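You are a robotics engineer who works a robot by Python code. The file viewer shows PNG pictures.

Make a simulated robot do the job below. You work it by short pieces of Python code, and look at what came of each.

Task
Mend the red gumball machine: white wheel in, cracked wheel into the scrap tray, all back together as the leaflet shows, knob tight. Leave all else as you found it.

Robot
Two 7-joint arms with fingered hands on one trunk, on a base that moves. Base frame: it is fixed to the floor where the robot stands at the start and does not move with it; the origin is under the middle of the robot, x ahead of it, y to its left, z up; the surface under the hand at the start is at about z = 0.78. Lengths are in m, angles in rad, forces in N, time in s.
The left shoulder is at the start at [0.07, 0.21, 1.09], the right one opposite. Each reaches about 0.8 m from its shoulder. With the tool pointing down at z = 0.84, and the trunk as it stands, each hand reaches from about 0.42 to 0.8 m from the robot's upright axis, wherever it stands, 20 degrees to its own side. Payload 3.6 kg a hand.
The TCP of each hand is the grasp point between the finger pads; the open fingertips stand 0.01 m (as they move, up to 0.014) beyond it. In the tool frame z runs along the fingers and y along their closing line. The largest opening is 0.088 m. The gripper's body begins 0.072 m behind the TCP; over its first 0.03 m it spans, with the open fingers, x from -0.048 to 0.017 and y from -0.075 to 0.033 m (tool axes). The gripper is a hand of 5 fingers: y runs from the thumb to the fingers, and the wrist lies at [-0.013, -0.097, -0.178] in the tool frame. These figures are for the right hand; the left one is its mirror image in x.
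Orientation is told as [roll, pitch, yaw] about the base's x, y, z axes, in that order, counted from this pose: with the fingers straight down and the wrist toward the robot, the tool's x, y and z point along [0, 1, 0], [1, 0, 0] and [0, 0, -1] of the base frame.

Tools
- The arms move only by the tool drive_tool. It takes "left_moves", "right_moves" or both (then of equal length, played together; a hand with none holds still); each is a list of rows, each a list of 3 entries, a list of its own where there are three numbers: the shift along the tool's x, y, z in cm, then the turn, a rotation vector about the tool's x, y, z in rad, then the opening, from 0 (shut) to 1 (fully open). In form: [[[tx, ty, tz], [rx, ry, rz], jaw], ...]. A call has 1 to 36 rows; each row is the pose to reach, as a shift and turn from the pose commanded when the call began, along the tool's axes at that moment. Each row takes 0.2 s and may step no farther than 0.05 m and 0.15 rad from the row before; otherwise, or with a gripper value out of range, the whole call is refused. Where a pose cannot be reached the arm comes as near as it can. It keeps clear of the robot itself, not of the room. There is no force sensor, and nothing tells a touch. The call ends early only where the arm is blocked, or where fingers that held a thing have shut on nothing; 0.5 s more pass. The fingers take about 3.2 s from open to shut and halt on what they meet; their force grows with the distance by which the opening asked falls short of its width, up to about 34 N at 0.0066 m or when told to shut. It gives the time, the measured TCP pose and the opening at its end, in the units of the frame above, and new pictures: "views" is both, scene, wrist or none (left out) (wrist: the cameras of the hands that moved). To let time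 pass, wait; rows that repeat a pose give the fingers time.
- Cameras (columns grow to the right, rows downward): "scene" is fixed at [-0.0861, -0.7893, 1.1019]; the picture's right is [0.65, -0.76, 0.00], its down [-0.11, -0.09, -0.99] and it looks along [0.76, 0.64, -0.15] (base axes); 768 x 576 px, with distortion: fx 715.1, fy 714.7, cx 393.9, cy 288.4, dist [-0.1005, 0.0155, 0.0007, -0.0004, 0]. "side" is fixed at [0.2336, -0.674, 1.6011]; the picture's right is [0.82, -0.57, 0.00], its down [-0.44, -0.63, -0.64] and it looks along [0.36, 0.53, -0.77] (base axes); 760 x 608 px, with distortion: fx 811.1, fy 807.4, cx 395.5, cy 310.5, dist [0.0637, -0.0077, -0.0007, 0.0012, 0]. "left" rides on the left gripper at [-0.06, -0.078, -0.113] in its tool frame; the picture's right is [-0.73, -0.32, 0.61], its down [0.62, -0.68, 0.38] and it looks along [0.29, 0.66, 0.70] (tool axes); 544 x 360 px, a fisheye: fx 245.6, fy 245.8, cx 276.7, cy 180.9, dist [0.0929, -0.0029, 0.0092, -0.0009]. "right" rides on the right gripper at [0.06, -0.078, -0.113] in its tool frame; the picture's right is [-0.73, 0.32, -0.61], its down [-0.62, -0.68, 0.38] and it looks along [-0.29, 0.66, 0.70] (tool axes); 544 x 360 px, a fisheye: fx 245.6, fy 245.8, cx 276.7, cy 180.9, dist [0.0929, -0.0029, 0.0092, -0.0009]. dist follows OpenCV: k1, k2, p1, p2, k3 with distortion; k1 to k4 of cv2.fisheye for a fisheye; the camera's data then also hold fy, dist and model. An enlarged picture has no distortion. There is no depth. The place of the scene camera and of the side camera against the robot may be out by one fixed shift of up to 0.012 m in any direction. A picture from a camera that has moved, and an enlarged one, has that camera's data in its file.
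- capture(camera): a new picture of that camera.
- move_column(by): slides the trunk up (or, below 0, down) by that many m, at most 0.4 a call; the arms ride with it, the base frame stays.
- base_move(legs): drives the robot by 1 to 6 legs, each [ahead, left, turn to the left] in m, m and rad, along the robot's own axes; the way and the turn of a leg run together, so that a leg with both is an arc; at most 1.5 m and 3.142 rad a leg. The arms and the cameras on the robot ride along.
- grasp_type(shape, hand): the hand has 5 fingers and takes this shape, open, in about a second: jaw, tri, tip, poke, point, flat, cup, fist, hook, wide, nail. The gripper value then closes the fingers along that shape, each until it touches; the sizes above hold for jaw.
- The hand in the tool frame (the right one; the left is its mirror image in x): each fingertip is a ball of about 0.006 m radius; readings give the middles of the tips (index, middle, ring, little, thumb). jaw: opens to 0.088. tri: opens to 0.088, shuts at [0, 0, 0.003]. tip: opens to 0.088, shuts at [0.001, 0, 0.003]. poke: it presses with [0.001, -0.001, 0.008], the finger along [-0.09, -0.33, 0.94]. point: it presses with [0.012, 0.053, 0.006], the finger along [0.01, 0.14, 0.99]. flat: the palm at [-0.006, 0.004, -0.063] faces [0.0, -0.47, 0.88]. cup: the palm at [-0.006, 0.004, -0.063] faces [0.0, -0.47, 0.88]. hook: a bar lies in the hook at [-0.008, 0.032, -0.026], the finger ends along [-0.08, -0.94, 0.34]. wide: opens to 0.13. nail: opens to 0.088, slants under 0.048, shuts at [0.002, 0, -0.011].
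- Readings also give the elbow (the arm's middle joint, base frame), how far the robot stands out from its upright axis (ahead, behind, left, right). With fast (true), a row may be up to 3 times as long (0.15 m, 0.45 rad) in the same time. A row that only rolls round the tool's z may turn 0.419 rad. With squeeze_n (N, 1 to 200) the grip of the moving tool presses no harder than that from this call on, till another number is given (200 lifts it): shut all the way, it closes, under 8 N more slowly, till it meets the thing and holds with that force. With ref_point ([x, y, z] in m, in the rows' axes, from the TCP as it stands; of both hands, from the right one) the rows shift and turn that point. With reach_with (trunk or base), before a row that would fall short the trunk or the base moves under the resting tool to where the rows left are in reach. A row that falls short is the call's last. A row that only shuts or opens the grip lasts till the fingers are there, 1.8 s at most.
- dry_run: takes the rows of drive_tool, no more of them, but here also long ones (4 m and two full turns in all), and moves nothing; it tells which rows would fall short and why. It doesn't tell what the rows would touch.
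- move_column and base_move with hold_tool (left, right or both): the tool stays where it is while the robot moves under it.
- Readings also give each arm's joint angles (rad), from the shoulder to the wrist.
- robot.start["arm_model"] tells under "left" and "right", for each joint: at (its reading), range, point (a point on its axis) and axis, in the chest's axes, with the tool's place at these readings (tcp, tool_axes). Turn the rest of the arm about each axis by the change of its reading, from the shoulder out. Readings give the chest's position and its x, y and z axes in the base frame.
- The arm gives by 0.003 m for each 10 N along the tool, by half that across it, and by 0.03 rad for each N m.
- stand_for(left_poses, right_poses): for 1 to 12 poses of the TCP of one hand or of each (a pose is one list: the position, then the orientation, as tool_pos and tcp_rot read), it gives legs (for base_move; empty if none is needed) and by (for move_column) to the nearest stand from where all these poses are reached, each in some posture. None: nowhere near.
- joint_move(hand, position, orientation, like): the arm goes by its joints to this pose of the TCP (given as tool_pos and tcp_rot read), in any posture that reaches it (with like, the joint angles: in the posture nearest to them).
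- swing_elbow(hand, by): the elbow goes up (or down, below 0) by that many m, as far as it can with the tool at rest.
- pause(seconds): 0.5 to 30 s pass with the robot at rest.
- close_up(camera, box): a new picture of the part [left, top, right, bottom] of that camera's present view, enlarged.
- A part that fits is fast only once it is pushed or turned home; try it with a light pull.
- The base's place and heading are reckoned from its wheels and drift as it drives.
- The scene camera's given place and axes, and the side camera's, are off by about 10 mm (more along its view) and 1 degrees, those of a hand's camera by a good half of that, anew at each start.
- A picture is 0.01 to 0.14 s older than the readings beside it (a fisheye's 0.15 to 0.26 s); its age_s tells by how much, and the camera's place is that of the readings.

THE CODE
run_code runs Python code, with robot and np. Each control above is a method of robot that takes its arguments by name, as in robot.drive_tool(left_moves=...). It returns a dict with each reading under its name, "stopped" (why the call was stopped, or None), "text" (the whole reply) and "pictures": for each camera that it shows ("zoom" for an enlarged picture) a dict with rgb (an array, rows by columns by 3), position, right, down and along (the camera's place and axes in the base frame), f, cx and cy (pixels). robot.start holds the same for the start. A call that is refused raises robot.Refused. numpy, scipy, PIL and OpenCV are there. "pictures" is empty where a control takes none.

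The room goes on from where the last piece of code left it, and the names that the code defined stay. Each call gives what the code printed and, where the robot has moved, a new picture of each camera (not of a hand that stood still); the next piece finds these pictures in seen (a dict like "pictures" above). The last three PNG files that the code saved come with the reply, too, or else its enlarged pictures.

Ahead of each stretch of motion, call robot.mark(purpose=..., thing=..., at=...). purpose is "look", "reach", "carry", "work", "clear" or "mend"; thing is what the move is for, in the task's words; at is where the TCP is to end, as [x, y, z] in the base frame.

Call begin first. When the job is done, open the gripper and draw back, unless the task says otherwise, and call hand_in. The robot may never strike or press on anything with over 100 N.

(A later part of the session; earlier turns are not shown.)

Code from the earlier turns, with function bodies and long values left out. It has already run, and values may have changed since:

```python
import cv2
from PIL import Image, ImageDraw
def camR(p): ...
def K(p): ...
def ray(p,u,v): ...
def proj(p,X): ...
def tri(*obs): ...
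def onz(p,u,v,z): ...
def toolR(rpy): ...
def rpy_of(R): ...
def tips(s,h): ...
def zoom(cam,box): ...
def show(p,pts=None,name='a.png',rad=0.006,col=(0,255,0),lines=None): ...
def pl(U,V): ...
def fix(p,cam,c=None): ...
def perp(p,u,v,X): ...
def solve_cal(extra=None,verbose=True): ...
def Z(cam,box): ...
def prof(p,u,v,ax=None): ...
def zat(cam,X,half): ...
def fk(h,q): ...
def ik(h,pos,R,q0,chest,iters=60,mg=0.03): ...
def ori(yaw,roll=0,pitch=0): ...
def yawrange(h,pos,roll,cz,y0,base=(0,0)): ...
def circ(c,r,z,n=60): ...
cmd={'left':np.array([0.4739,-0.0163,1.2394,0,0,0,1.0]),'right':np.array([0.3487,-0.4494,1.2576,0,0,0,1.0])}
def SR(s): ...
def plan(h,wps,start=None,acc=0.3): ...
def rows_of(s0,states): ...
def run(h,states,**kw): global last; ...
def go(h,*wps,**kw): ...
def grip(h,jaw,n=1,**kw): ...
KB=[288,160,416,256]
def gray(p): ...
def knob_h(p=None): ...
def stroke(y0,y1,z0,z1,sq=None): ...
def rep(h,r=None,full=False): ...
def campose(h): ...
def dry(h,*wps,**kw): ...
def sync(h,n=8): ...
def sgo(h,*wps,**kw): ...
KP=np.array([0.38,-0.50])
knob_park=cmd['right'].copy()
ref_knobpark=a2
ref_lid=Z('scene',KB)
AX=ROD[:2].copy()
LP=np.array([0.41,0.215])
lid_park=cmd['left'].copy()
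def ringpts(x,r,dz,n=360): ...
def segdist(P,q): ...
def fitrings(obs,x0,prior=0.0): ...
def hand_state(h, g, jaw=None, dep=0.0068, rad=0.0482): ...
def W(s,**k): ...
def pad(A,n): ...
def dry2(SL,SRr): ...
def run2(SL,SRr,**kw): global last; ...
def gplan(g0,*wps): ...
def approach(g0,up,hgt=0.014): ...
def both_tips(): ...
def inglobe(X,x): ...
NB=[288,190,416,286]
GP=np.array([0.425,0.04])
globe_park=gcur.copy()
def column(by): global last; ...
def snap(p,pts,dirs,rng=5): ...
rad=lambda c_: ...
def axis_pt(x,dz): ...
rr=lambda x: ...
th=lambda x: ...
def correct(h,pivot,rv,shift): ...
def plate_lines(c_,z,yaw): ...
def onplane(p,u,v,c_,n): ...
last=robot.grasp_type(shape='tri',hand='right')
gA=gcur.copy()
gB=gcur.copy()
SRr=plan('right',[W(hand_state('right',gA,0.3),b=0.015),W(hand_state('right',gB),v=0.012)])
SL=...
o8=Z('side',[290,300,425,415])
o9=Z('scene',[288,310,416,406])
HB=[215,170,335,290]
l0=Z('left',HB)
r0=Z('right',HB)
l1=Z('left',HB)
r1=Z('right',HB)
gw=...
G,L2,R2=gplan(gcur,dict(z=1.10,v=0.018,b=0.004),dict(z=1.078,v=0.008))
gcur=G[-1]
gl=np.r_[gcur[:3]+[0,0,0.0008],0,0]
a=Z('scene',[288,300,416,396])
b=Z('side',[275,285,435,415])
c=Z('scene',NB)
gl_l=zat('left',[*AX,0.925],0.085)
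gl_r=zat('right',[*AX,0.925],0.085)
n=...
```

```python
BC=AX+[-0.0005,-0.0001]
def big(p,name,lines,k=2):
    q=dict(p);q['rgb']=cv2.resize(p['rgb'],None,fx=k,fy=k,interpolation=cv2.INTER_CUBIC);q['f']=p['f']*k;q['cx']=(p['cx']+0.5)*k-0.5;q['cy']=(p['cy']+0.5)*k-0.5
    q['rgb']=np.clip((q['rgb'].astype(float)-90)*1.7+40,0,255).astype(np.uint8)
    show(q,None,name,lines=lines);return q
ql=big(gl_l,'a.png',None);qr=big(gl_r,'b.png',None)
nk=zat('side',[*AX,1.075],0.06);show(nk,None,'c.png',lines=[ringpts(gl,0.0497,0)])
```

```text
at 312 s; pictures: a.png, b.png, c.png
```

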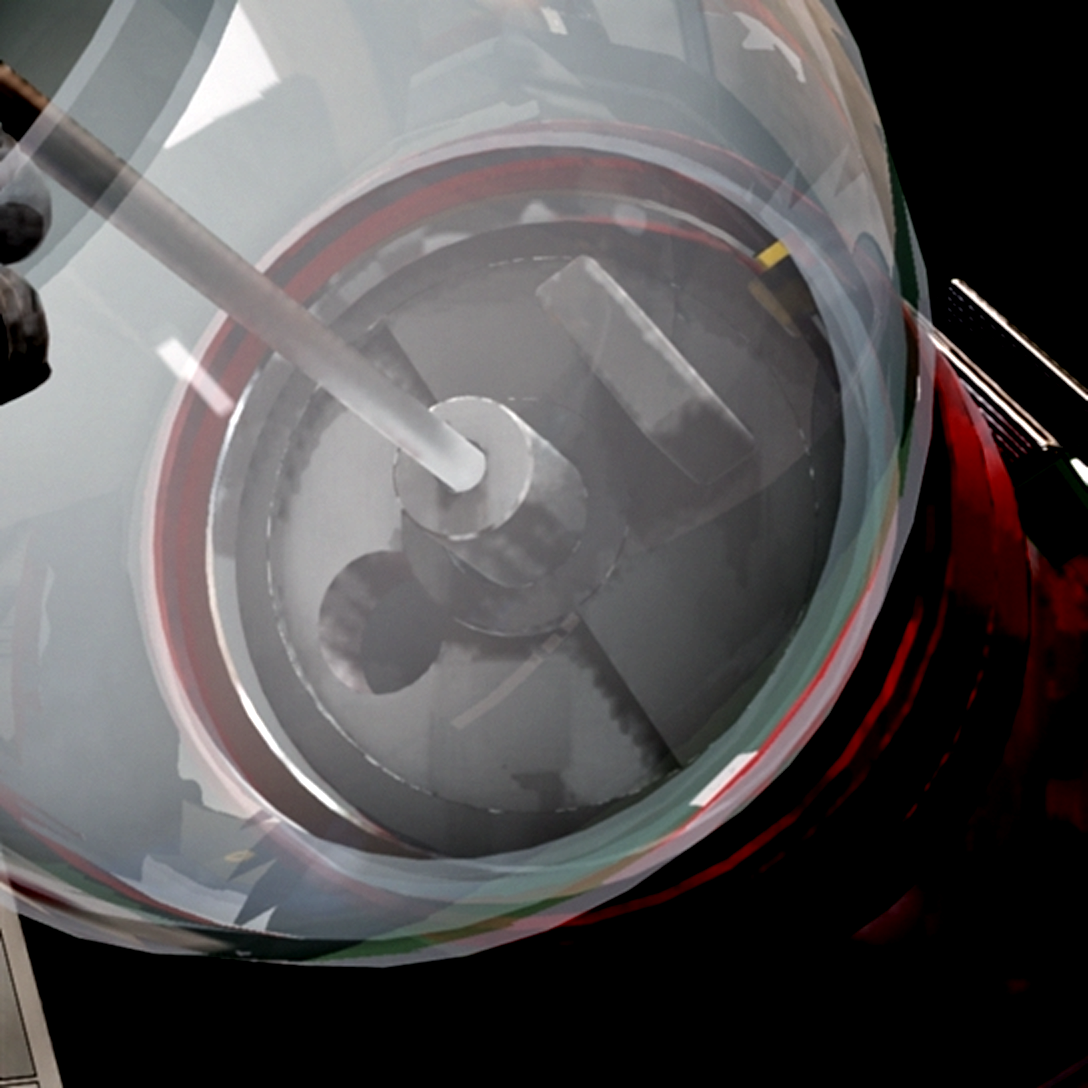

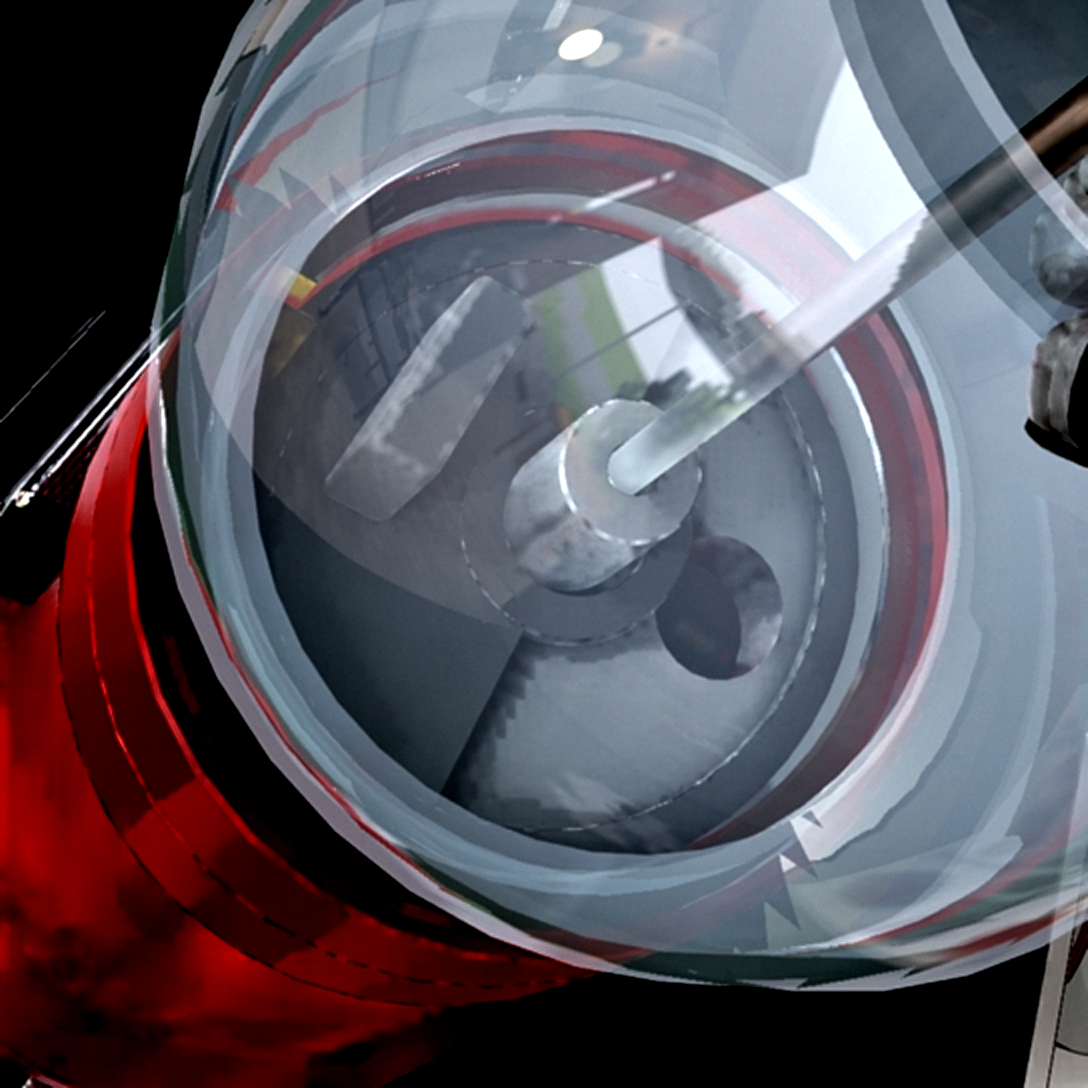

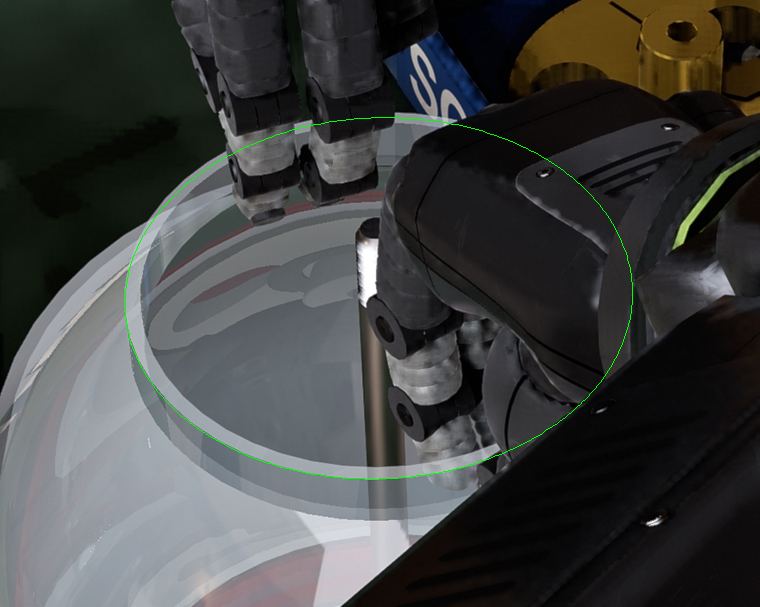

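```python
HUB,e=tri((o8,384,255),(o9,396,256));print('hub',HUB,e,(HUB[:2]-AX)*1000)
def circfit(P):
    A=np.c_[2*P[:,0],2*P[:,1],np.ones(len(P))];s=np.linalg.lstsq(A,(P[:,:2]**2).sum(1),rcond=None)[0];r_=np.sqrt(s[2]+s[0]**2+s[1]**2);return s[:2],r_,np.std(np.linalg.norm(P[:,:2]-s[:2],axis=1))
for q,pts,hub in((ql,[(154,550),(200,375),(320,222),(550,145),(700,180),(810,290),(846,450),(790,650),(640,800),(450,857),(280,810),(180,680)],(463,467)),(qr,[(253,450),(290,270),(400,172),(570,129),(720,165),(915,350),(948,530),(900,705),(780,820),(630,854),(440,793),(300,635)],(632,471))):
    pts=snap(q,pts,rad(np.mean(pts,0)),8)
    c_,r_,sd=circfit(np.array([onz(q,*p_,0.9293) for p_ in pts]));hb=onz(q,*hub,HUB[2])
    print('ring-hub',(c_-hb[:2])*1000,'r',r_,sd,'ring-AX',(c_-hb[:2]+HUB[:2]-AX)*1000,'raw',(c_-AX)*1000)
bx=fitrings([(o8,lambda x:x[5],0,snap(o8,[(21,290),(742,285),(150,75),(620,70),(300,10),(460,6)],rad((382,287)))),(o9,lambda x:x[5],0,snap(o9,[(11,293),(300,203),(500,202),(100,236),(700,237)],rad((390,287)),3))],np.array([*AX,0.922,0,0,0.073]),prior=1000);print('base rim centre',(bx[:2]-AX)*1000)
```

```text
hub [ 0.5008 -0.2233  0.9264] [0.0, 0.0] [-0.2511 -0.5841]
ring-hub [ 0.9094 -0.7051] r 0.062443367555380665 0.0014103062975862899 ring-AX [ 0.6583 -1.2892] raw [ 0.8029 -2.1469]
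ring-hub [1.0366 4.9131] r 0.06365882737755704 0.000841546435878775 ring-AX [0.7856 4.329 ] raw [1.9916 3.5803]
fit [ 0.4992 -0.2245  0.9216  0.      0.      0.0727] tilt deg [0.0017 0.0007] rms mm 0.3
base rim centre [-1.8944 -1.7825]
at 312 s; pictures: none, as the robot has not moved
```

```python
G,L2,R2=gplan(gcur,dict(d=[0.0002,-0.00045,-0.004],roll=-0.4,v=0.003,b=0.001),dict(z=1.0668,v=0.003))
run2(L2,R2);gcur=G[-1];gl=np.r_[AX,gcur[2]+0.0013,0,0]
a=Z('scene',[288,300,416,396]);c=Z('scene',NB)
for p,n in((a,'a'),(c,'c')): show(p,None,n+'.png',lines=[ringpts(gl,0.0497,0)])
```

```text
8 rows: every row is in reach
left t 313.6  pos [0.5039, -0.175, 1.0619] err [-1.6 -0.5 -0.7] rpy [  0.1 -13.5 -95.1] w 0.0003 q [1.386, 0.098, -1.499, 1.223, 1.941, -0.833, -0.766] elbow [0.3725, 0.2104, 1.2218] chest [0.0037, -0.0018, 1.2794]
   tips [[-0.0073, 0.0059, 0.0027], [0.0067, 0.006, 0.0037], [0.0009, -0.0042, 0.0011]]
right t 313.6  pos [0.4966, -0.2709, 1.0633] err [-0.4  1.   0. ] rpy [  0.1 -12.7  84.9] w 0.0001 q [1.595, 1.166, -1.796, 1.545, 2.466, -1.084, -1.426] elbow [0.2141, -0.479, 1.2776] chest [0.0037, -0.0018, 1.2794]
   tips [[0.0059, 0.0059, 0.0018], [-0.0066, 0.0067, 0.0032], [0.0006, -0.0048, 0.002]]
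at 314 s; pictures: scene, right, left, side, a.png, c.png
```

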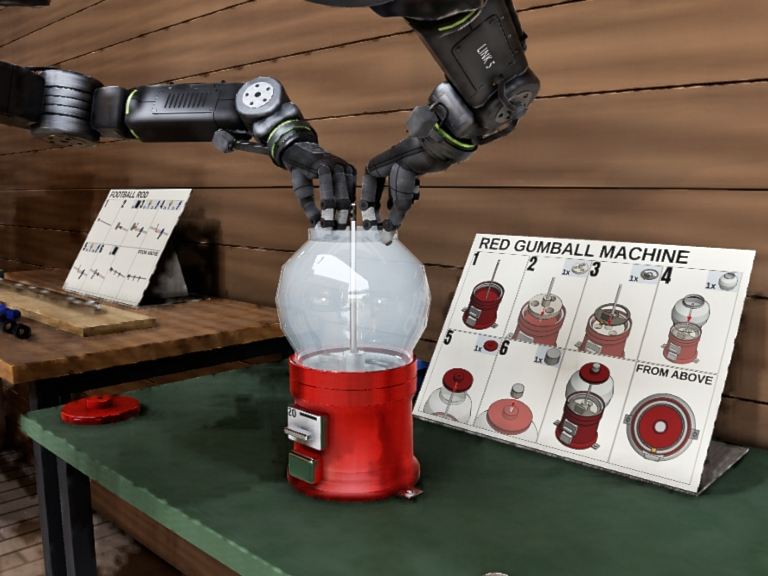

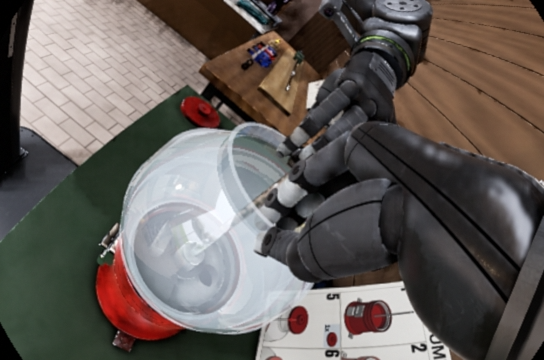

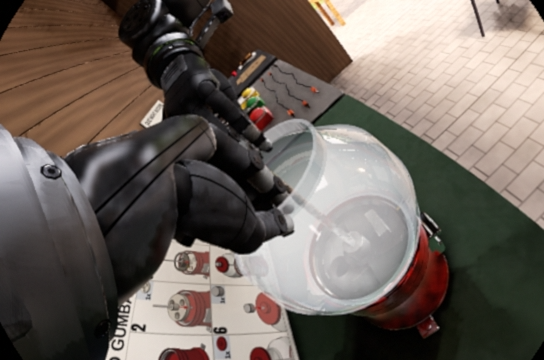

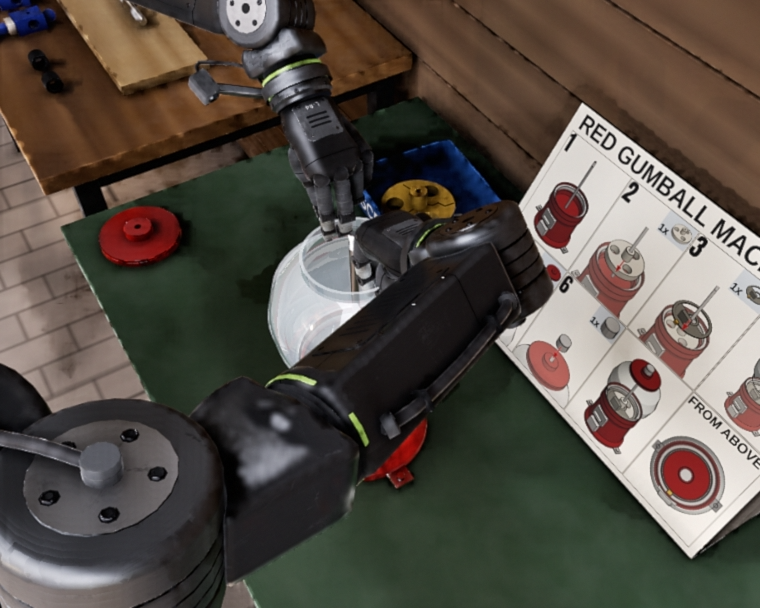

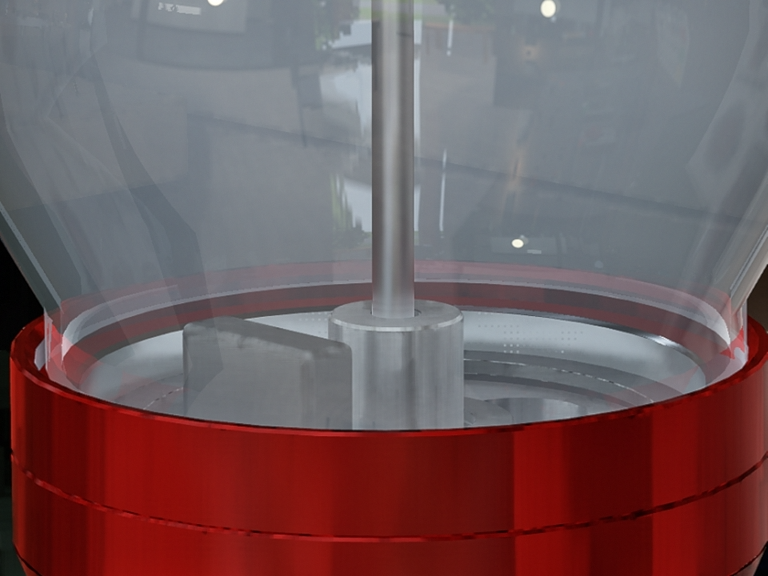

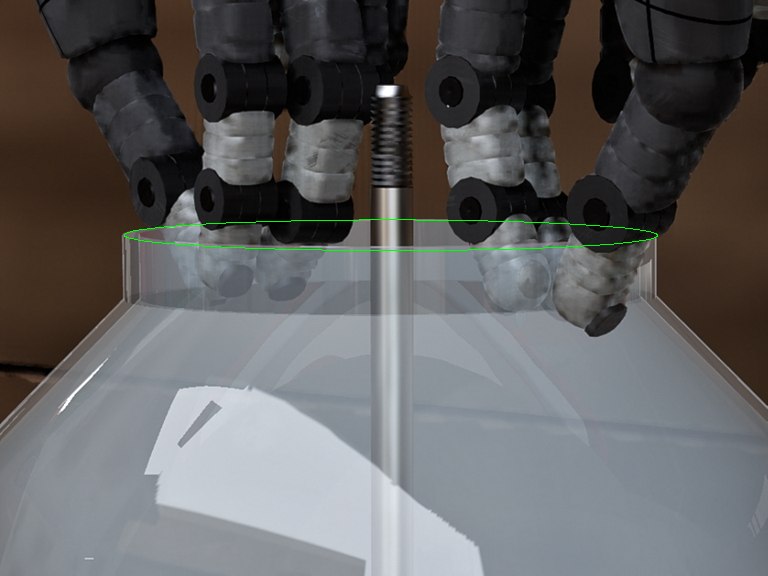

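```python
G,L2,R2=gplan(gcur,dict(z=1.0624,roll=-0.2,v=0.003));run2(L2,R2);gcur=G[-1]
c=Z('scene',NB);gl=np.r_[AX,1.0647,0,0];show(c,None,'a.png',lines=[ringpts(gl,0.0497,0)])
if max(abs(last[h+'_tool_pos'][2]-cmd[h][2]) for h in cmd)<0.0032:
    robot.mark(purpose='clear',thing='globe',at=[0.50,-0.55,1.02])
    gcur[6]=0.22;run2(hand_state('left',gcur)[None],hand_state('right',gcur)[None])
    SRr=plan('right',[dict(z=1.125,v=0.02,b=0.025),dict(p=[0.51,-0.43,1.12],yaw=55,pitch=-5,jaw=0.4,b=0.05),dict(p=[0.50,-0.55,1.02],yaw=20,roll=0,pitch=0,jaw=0.5)])
    SL=plan('left',[dict(z=1.125,v=0.02,b=0.025),dict(p=[0.46,0.0,1.12],yaw=-65,pitch=-5,jaw=0.45,b=0.05),dict(p=[0.42,0.18,0.97],yaw=-30,roll=0,pitch=0,jaw=0.6)])
    n=max(len(SL),len(SRr));run2(pad(SL,n),pad(SRr,n))
    b=Z('scene',KB);c=zat('side',[*AX,1.05],0.07)
    show(b,None,'b.png',lines=[ringpts(gl,0.0497,0)]);show(c,None,'c.png',lines=[ringpts(gl,0.0497,0)])
```

```text
5 rows: every row is in reach
left t 314.7  pos [0.5063, -0.1747, 1.0595] err [ 0.8 -0.2  1.1] rpy [  0.1 -13.3 -95.2] w 0.0003 q [1.382, 0.093, -1.499, 1.213, 1.941, -0.836, -0.773] elbow [0.3701, 0.2089, 1.2221] chest [0.0036, -0.0017, 1.2795]
   tips [[-0.0073, 0.0059, 0.0027], [0.0067, 0.006, 0.0037], [0.0009, -0.0042, 0.0011]]
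right t 314.7  pos [0.4972, -0.2707, 1.0603] err [0.2 1.2 1.6] rpy [  0.1 -12.8  84.9] w 0.0001 q [1.583, 1.161, -1.794, 1.538, 2.468, -1.08, -1.435] elbow [0.2171, -0.4787, 1.2754] chest [0.0036, -0.0017, 1.2795]
   tips [[0.0059, 0.0059, 0.0018], [-0.0066, 0.0067, 0.0032], [-0.001, -0.0053, 0.0013]]
1 rows: every row is in reach
left t 316.4  pos [0.5063, -0.1744, 1.0592] err [0.8 0.1 0.8] rpy [  0.  -13.4 -95.1] w 0.0191 q [1.379, 0.094, -1.499, 1.213, 1.941, -0.834, -0.775] elbow [0.3701, 0.2089, 1.2221] chest [0.0033, -0.0016, 1.2794]
   tips [[-0.0082, 0.0156, 0.0034], [0.0061, 0.0165, 0.0031], [0.0002, -0.0155, 0.0032]]
right t 316.4  pos [0.4964, -0.2713, 1.0584] err [-0.6  0.6 -0.3] rpy [  0.1 -12.8  84.9] w 0.021 q [1.58, 1.162, -1.794, 1.538, 2.468, -1.079, -1.438] elbow [0.2209, -0.4808, 1.2719] chest [0.0033, -0.0016, 1.2794]
   tips [[0.0063, 0.0167, 0.0027], [-0.0068, 0.0163, 0.0027], [-0.0004, -0.0163, 0.0018]]
19 rows: every row is in reach
left t 320.8  pos [0.4188, 0.1811, 0.9718] err [-1.2  1.1  1.8] rpy [ -0.2   0.1 -30. ] w 0.0517 q [1.414, 1.18, -1.902, 2.288, 0.66, -0.794, 0.946] elbow [0.2082, 0.4833, 1.2487] chest [0.0036, 0.0001, 1.281]
   tips [[-0.008, 0.0305, 0.0031], [0.0068, 0.0324, 0.0034], [0.0013, -0.032, 0.0026]]
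right t 320.8  pos [0.4987, -0.5506, 1.0216] err [-1.3 -0.6  1.6] rpy [-0.1 -0.1 20.1] w 0.0424 q [1.585, 1.438, -1.864, 1.25, 2.124, -0.785, -0.794] elbow [0.1379, -0.506, 1.27] chest [0.0036, 0.0001, 1.281]
   tips [[0.0083, 0.0266, 0.0036], [-0.0073, 0.0274, 0.0026], [-0.0003, -0.0287, 0.0013]]
at 321 s; pictures: scene, right, left, side, a.png, b.png, c.png
```

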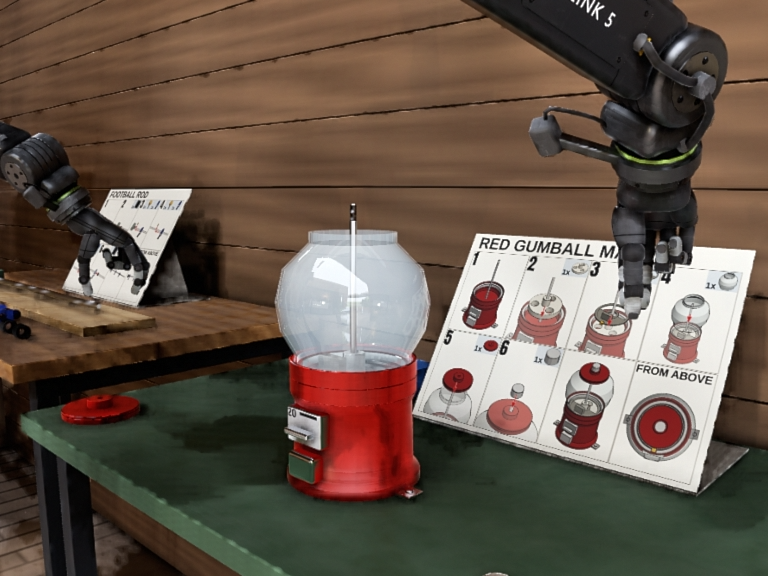

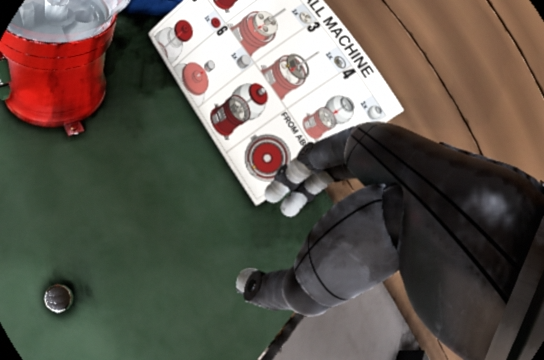

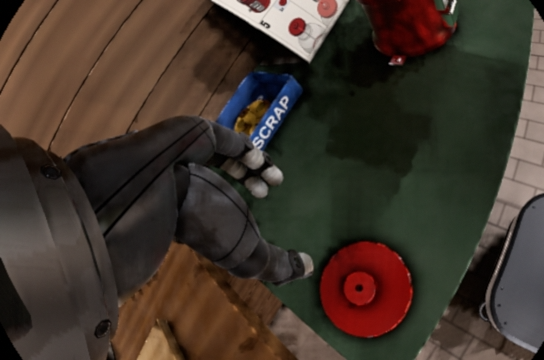

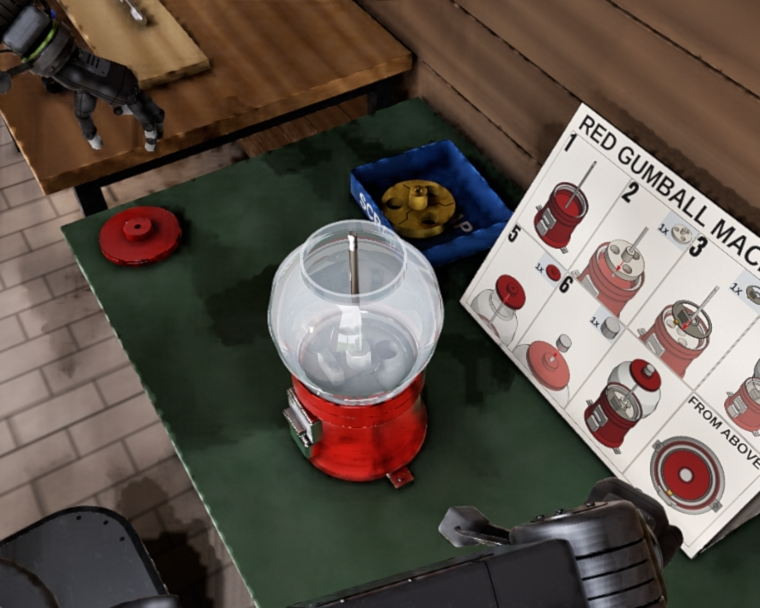

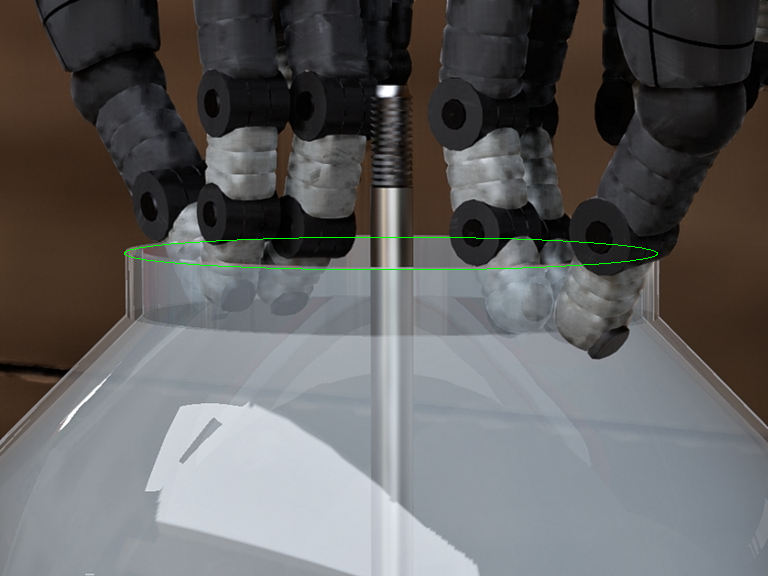

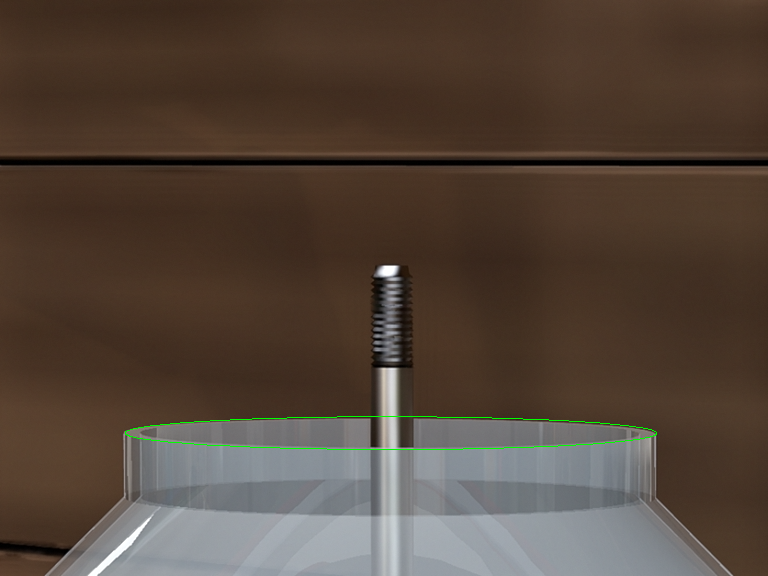

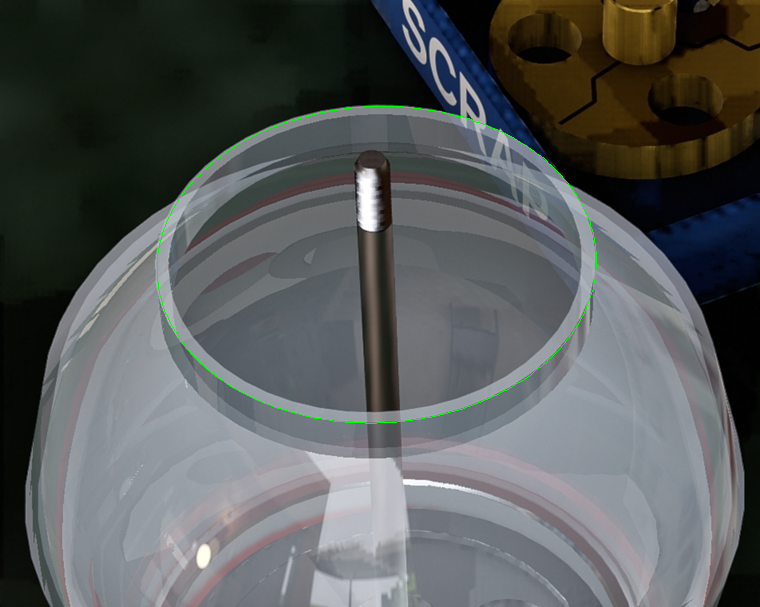

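```python
robot.mark(purpose='reach',thing='lid',at=lid_park[:3].tolist())
sgo('left',dict(p=[*LP,0.85],yaw=-20,b=0.02),dict(z=0.8025,v=0.012))
c=zat('left',[*LP,0.80],0.045);show(c,tips(last,'left')[[0,1,4]],'c.png',lines=[circ(LP,0.019,0.803)])
grip('left',0.0,squeeze_n=15)
assert 0.02<last['left_grip_width']<0.038
robot.mark(purpose='carry',thing='lid',at=[*AX,1.08])
sgo('left',dict(z=0.85,v=0.02,b=0.02),dict(p=[0.43,0.1,1.13],yaw=-30,b=0.12),dict(p=[*AX,1.15],yaw=-50,b=0.012),dict(z=1.1225,v=0.01))
a=Z('scene',KB);b=zat('side',[*AX,1.1],0.06)
show(a,None,'a.png',lines=[circ(AX,0.0557,1.099),circ(AX,0.019,1.1228)]);show(b,None,'b.png',lines=[circ(AX,0.0557,1.1105),circ(AX,0.019,1.1228),circ(AX,0.0048,1.1228)])
```

```text
11 rows: every row is in reach
left t 324.1  pos [0.4099, 0.215, 0.8052] err [-0.1  0.   2.7] rpy [ -0.2   0.2 -20. ] w 0.0514
   q [0.96, 1.031, -1.892, 1.915, 0.047, -0.644, 1.424] elbow [0.2121, 0.4597, 1.1654]
left t 326.0  pos [0.41, 0.2148, 0.8048] err [ 0.  -0.2  2.3] rpy [ -0.1   0.2 -19.9] w 0.0295
  tips [[-0.0087, 0.0196, 0.0028], [0.0068, 0.0196, 0.0026], [0.0204, -0.0054, -0.0508], [0.0307, -0.0071, -0.0554], [0.0004, -0.023, 0.0017]]
26 rows: every row is in reach
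left t 332.3  pos [0.5011, -0.2228, 1.1229] err [ 0.  -0.1  0.4] rpy [ -0.2  -0.1 -49.7] w 0.0281
   q [1.662, -0.115, -1.611, 1.297, 1.295, -1.0, 0.658] elbow [0.3706, 0.1474, 1.3034]
at 332 s; pictures: scene, left, side, c.png, a.png, b.png
```

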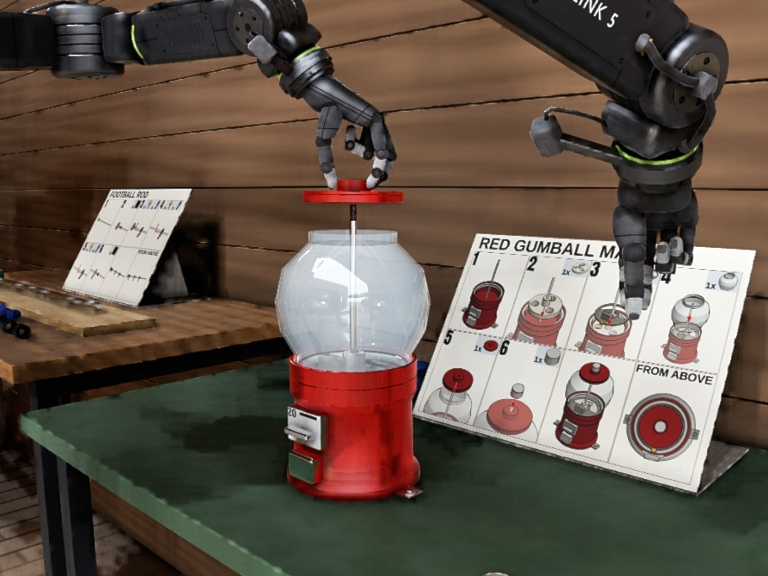

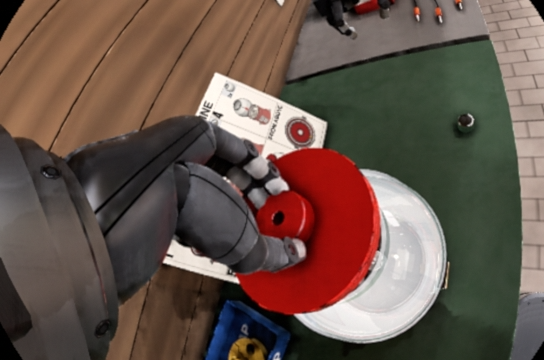

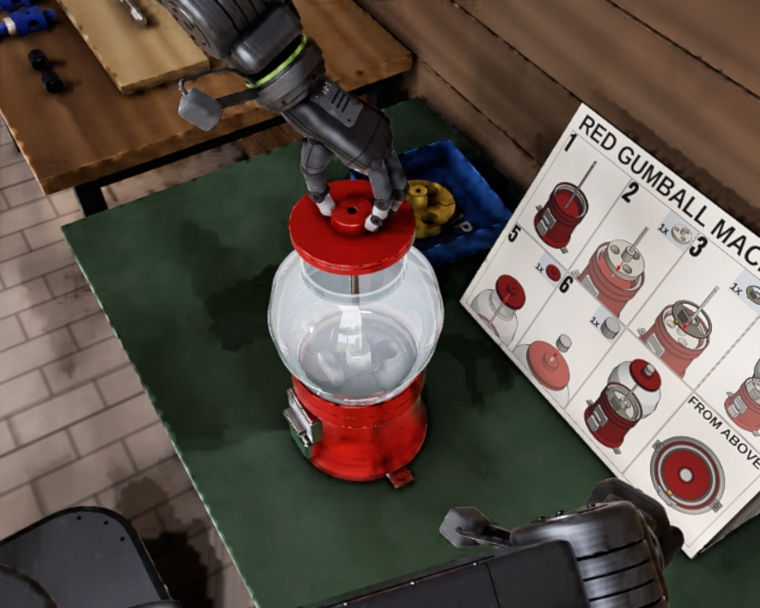

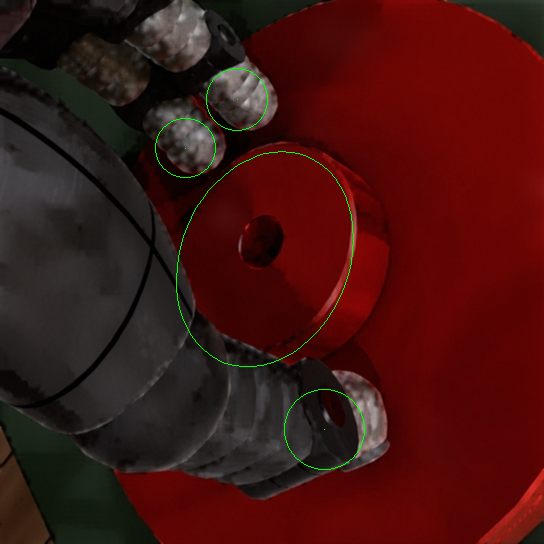

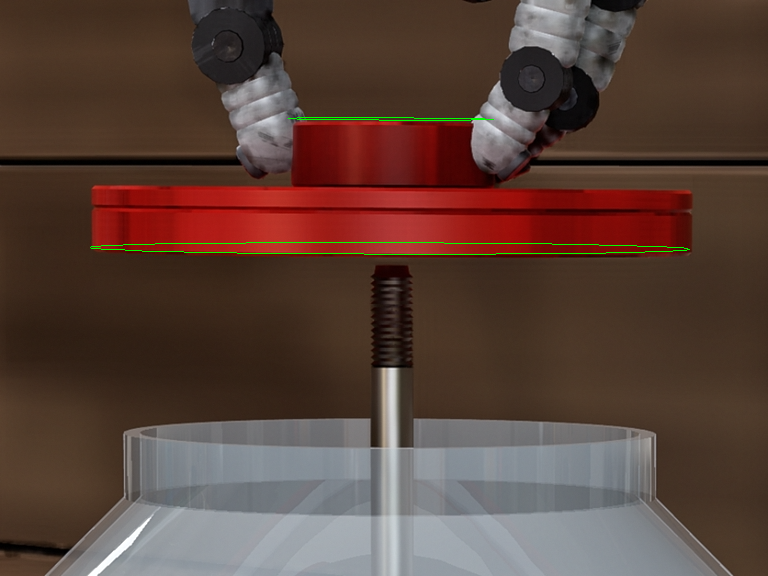

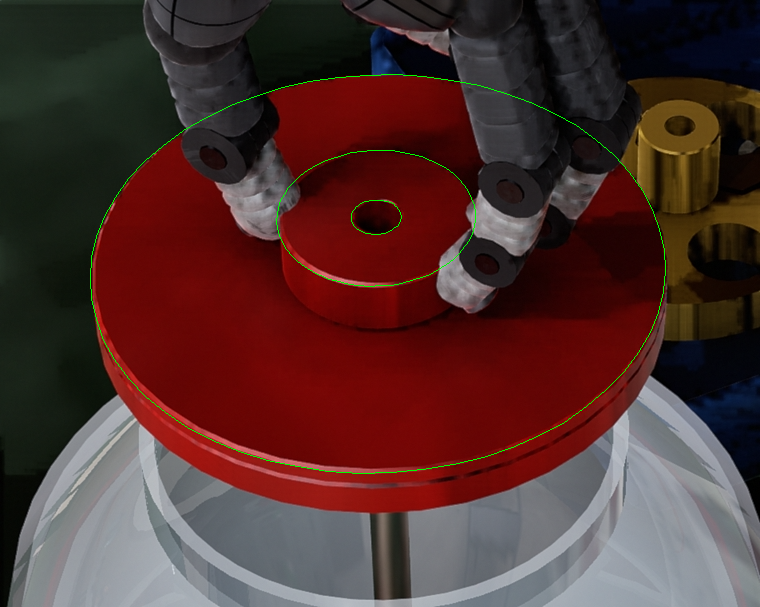

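```python
def lid_top(p):
    out=[]
    for u in (105,680):
        col=p['rgb'][:,u-3:u+4].astype(float).mean(1);m=(col[:,0]>70)&(col[:,0]>2.6*col[:,1]);v=np.argmax(m);out.append(prof(p,u,v)[1])
    return np.array(out)
z_a=lid_top(a);print(z_a)
sgo('left',dict(d=[-0.0005,-0.0004,-0.006],v=0.004,b=0.001),dict(z=1.106,v=0.004))
a=Z('scene',KB);z_b=lid_top(a);print(z_b,z_a-z_b);show(a,None,'a.png')
if np.all(np.abs(z_a-z_b-0.0165)<0.002):
    sgo('left',dict(z=1.0795,v=0.006))
    b=Z('scene',KB);print(lid_top(b),lid_top(ref_lid));show(b,None,'b.png')
    c=zat('side',[*AX,1.07],0.06);show(c,None,'c.png',lines=[circ(AX,0.0557,1.068)])
```

```text
[1.1105 1.1099]
8 rows: every row is in reach
left t 334.1  pos [0.5007, -0.2238, 1.1063] err [ 0.1 -0.7  0.3] rpy [ -0.2  -0.1 -49.7] w 0.0281
   q [1.634, -0.115, -1.63, 1.306, 1.262, -0.983, 0.675] elbow [0.3714, 0.1444, 1.2956]
[1.0947 1.094 ] [0.0158 0.0159]
8 rows: every row is in reach
left t 336.0  pos [0.4999, -0.2232, 1.0797] err [-0.7 -0.1  0.2] rpy [ -0.2  -0.1 -49.7] w 0.0281
   q [1.55, -0.115, -1.613, 1.304, 1.173, -0.986, 0.675] elbow [0.3728, 0.147, 1.2731]
[1.0694 1.0685] [1.0694 1.0689]
at 336 s; pictures: scene, left, side, a.png, b.png, c.png
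```

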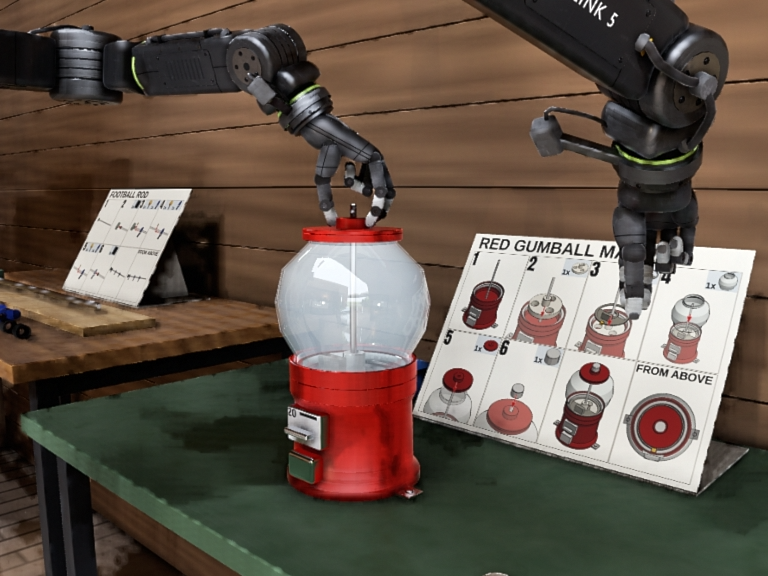

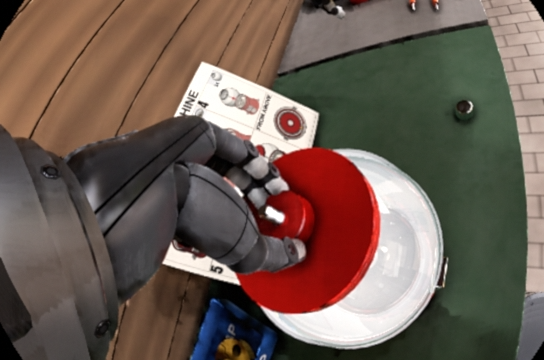

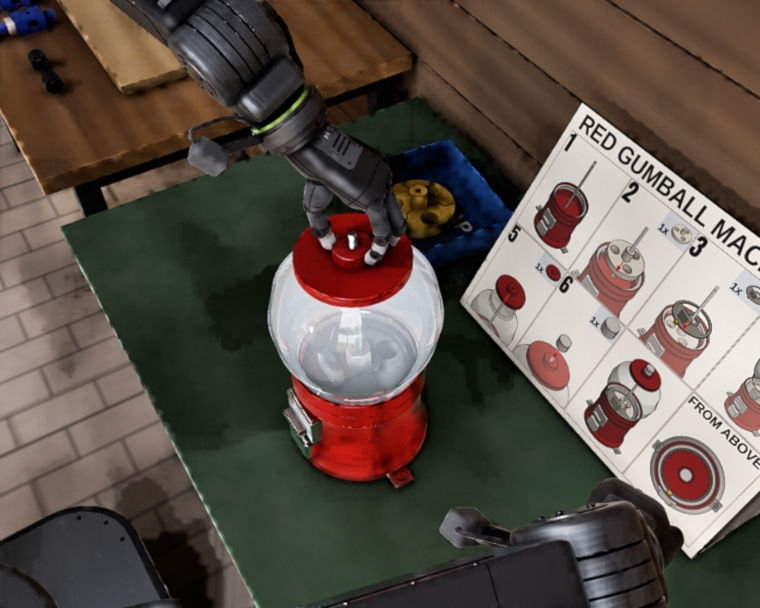

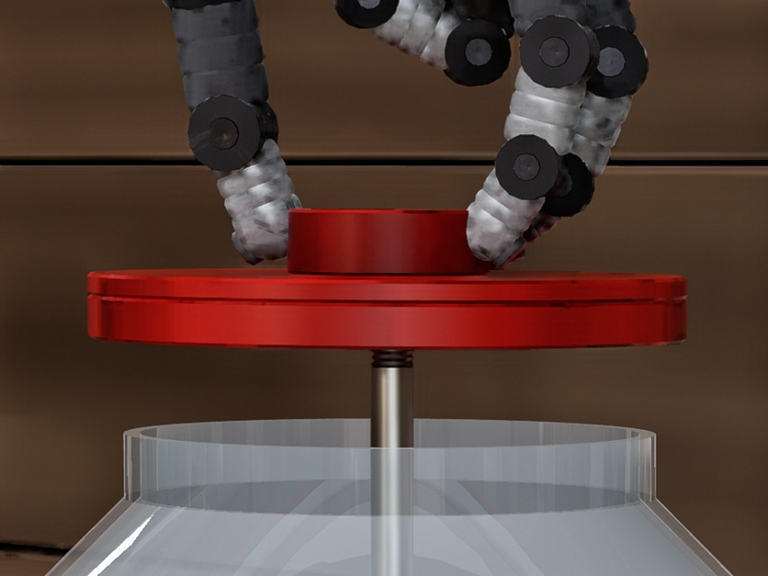

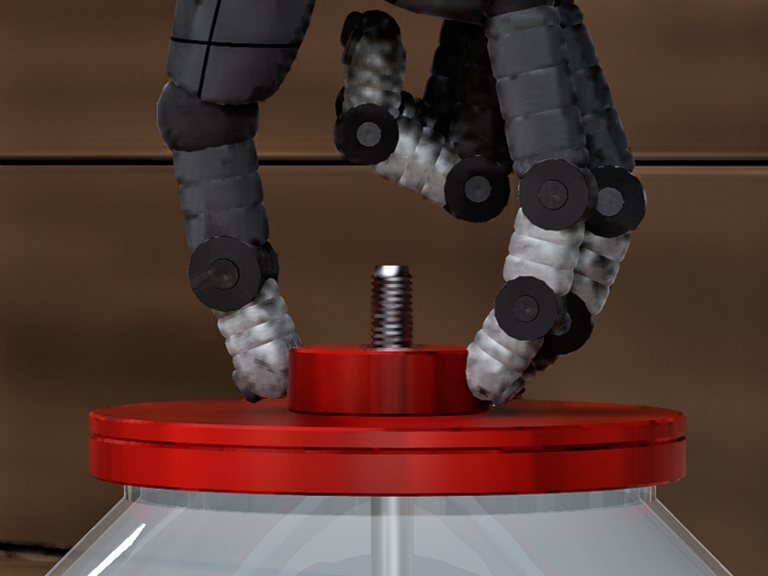

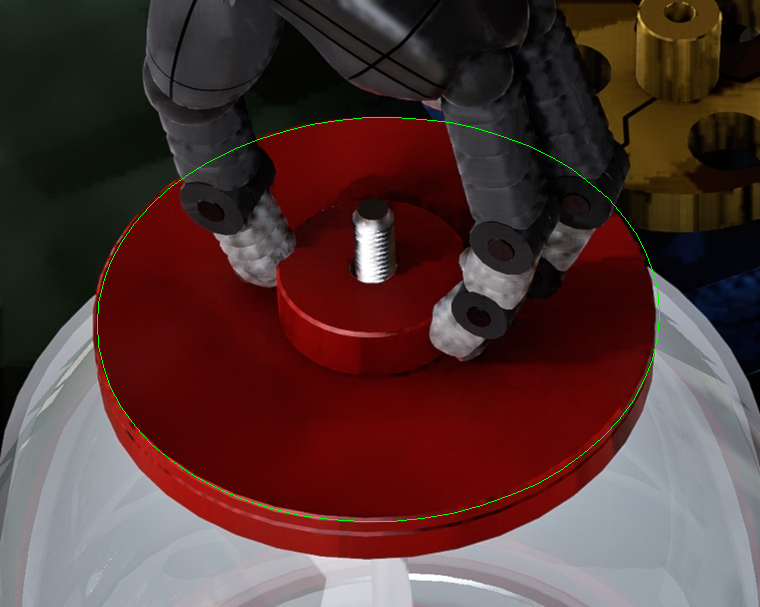

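```python
robot.mark(purpose='clear',thing='lid',at=[0.50,0.06,1.14])
grip('left',0.6)
sgo('left',dict(z=1.145,v=0.022,b=0.025),dict(p=[0.50,0.06,1.14],yaw=-60,jaw=1.0))
robot.mark(purpose='reach',thing='knob',at=knob_park[:3].tolist())
sgo('right',dict(p=[*KP,0.85],yaw=35,b=0.025),dict(z=0.7935,v=0.012))
a=zat('right',[*KP,0.79],0.04)
Image.fromarray(np.hstack([ref_knobpark['rgb'],a['rgb']])).save('a.png')
show(a,tips(last,'right')[[0,1,4]],'b.png',lines=[circ(KP,0.0145,0.8)])
dry('right',dict(z=0.84,b=0.02),dict(p=[0.50,-0.42,1.10],yaw=70,b=0.08),dict(p=[*AX,1.155],yaw=120,b=0.02),dict(z=1.098,b=0),dict(yaw=-45,w=0.3,b=0),dict(yaw=125,w=0.3))
```

```text
left t 337.8  pos [0.5003, -0.2217, 1.0794] err [-0.3  1.4 -0.1] rpy [ -0.2  -0.1 -49.7] w 0.053
  tips [[-0.007, 0.0321, 0.0022], [0.0085, 0.0318, 0.0046], [0.0206, -0.0056, -0.0475], [0.0309, -0.0057, -0.0534], [0.0003, -0.0342, 0.003]]
14 rows: every row is in reach
left t 341.1  pos [0.4999, 0.0605, 1.1411] err [-0.1  0.5  1.1] rpy [ -0.1  -0.1 -60.2] w 0.0848
   q [1.59, 0.768, -1.47, 1.899, 1.56, -1.028, 0.098] elbow [0.3131, 0.4041, 1.2892]
14 rows: every row is in reach
right t 344.7  pos [0.3802, -0.5009, 0.7942] err [ 0.2 -0.9  0.7] rpy [ 0.  -0.2 34.7] w 0.0424
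   q [0.579, 1.332, -1.471, 1.215, 2.885, -0.482, -1.829] elbow [0.1282, -0.503, 1.1993]
40 rows: every row is in reach
at 345 s; pictures: scene, right, left, side, a.png, b.png
```

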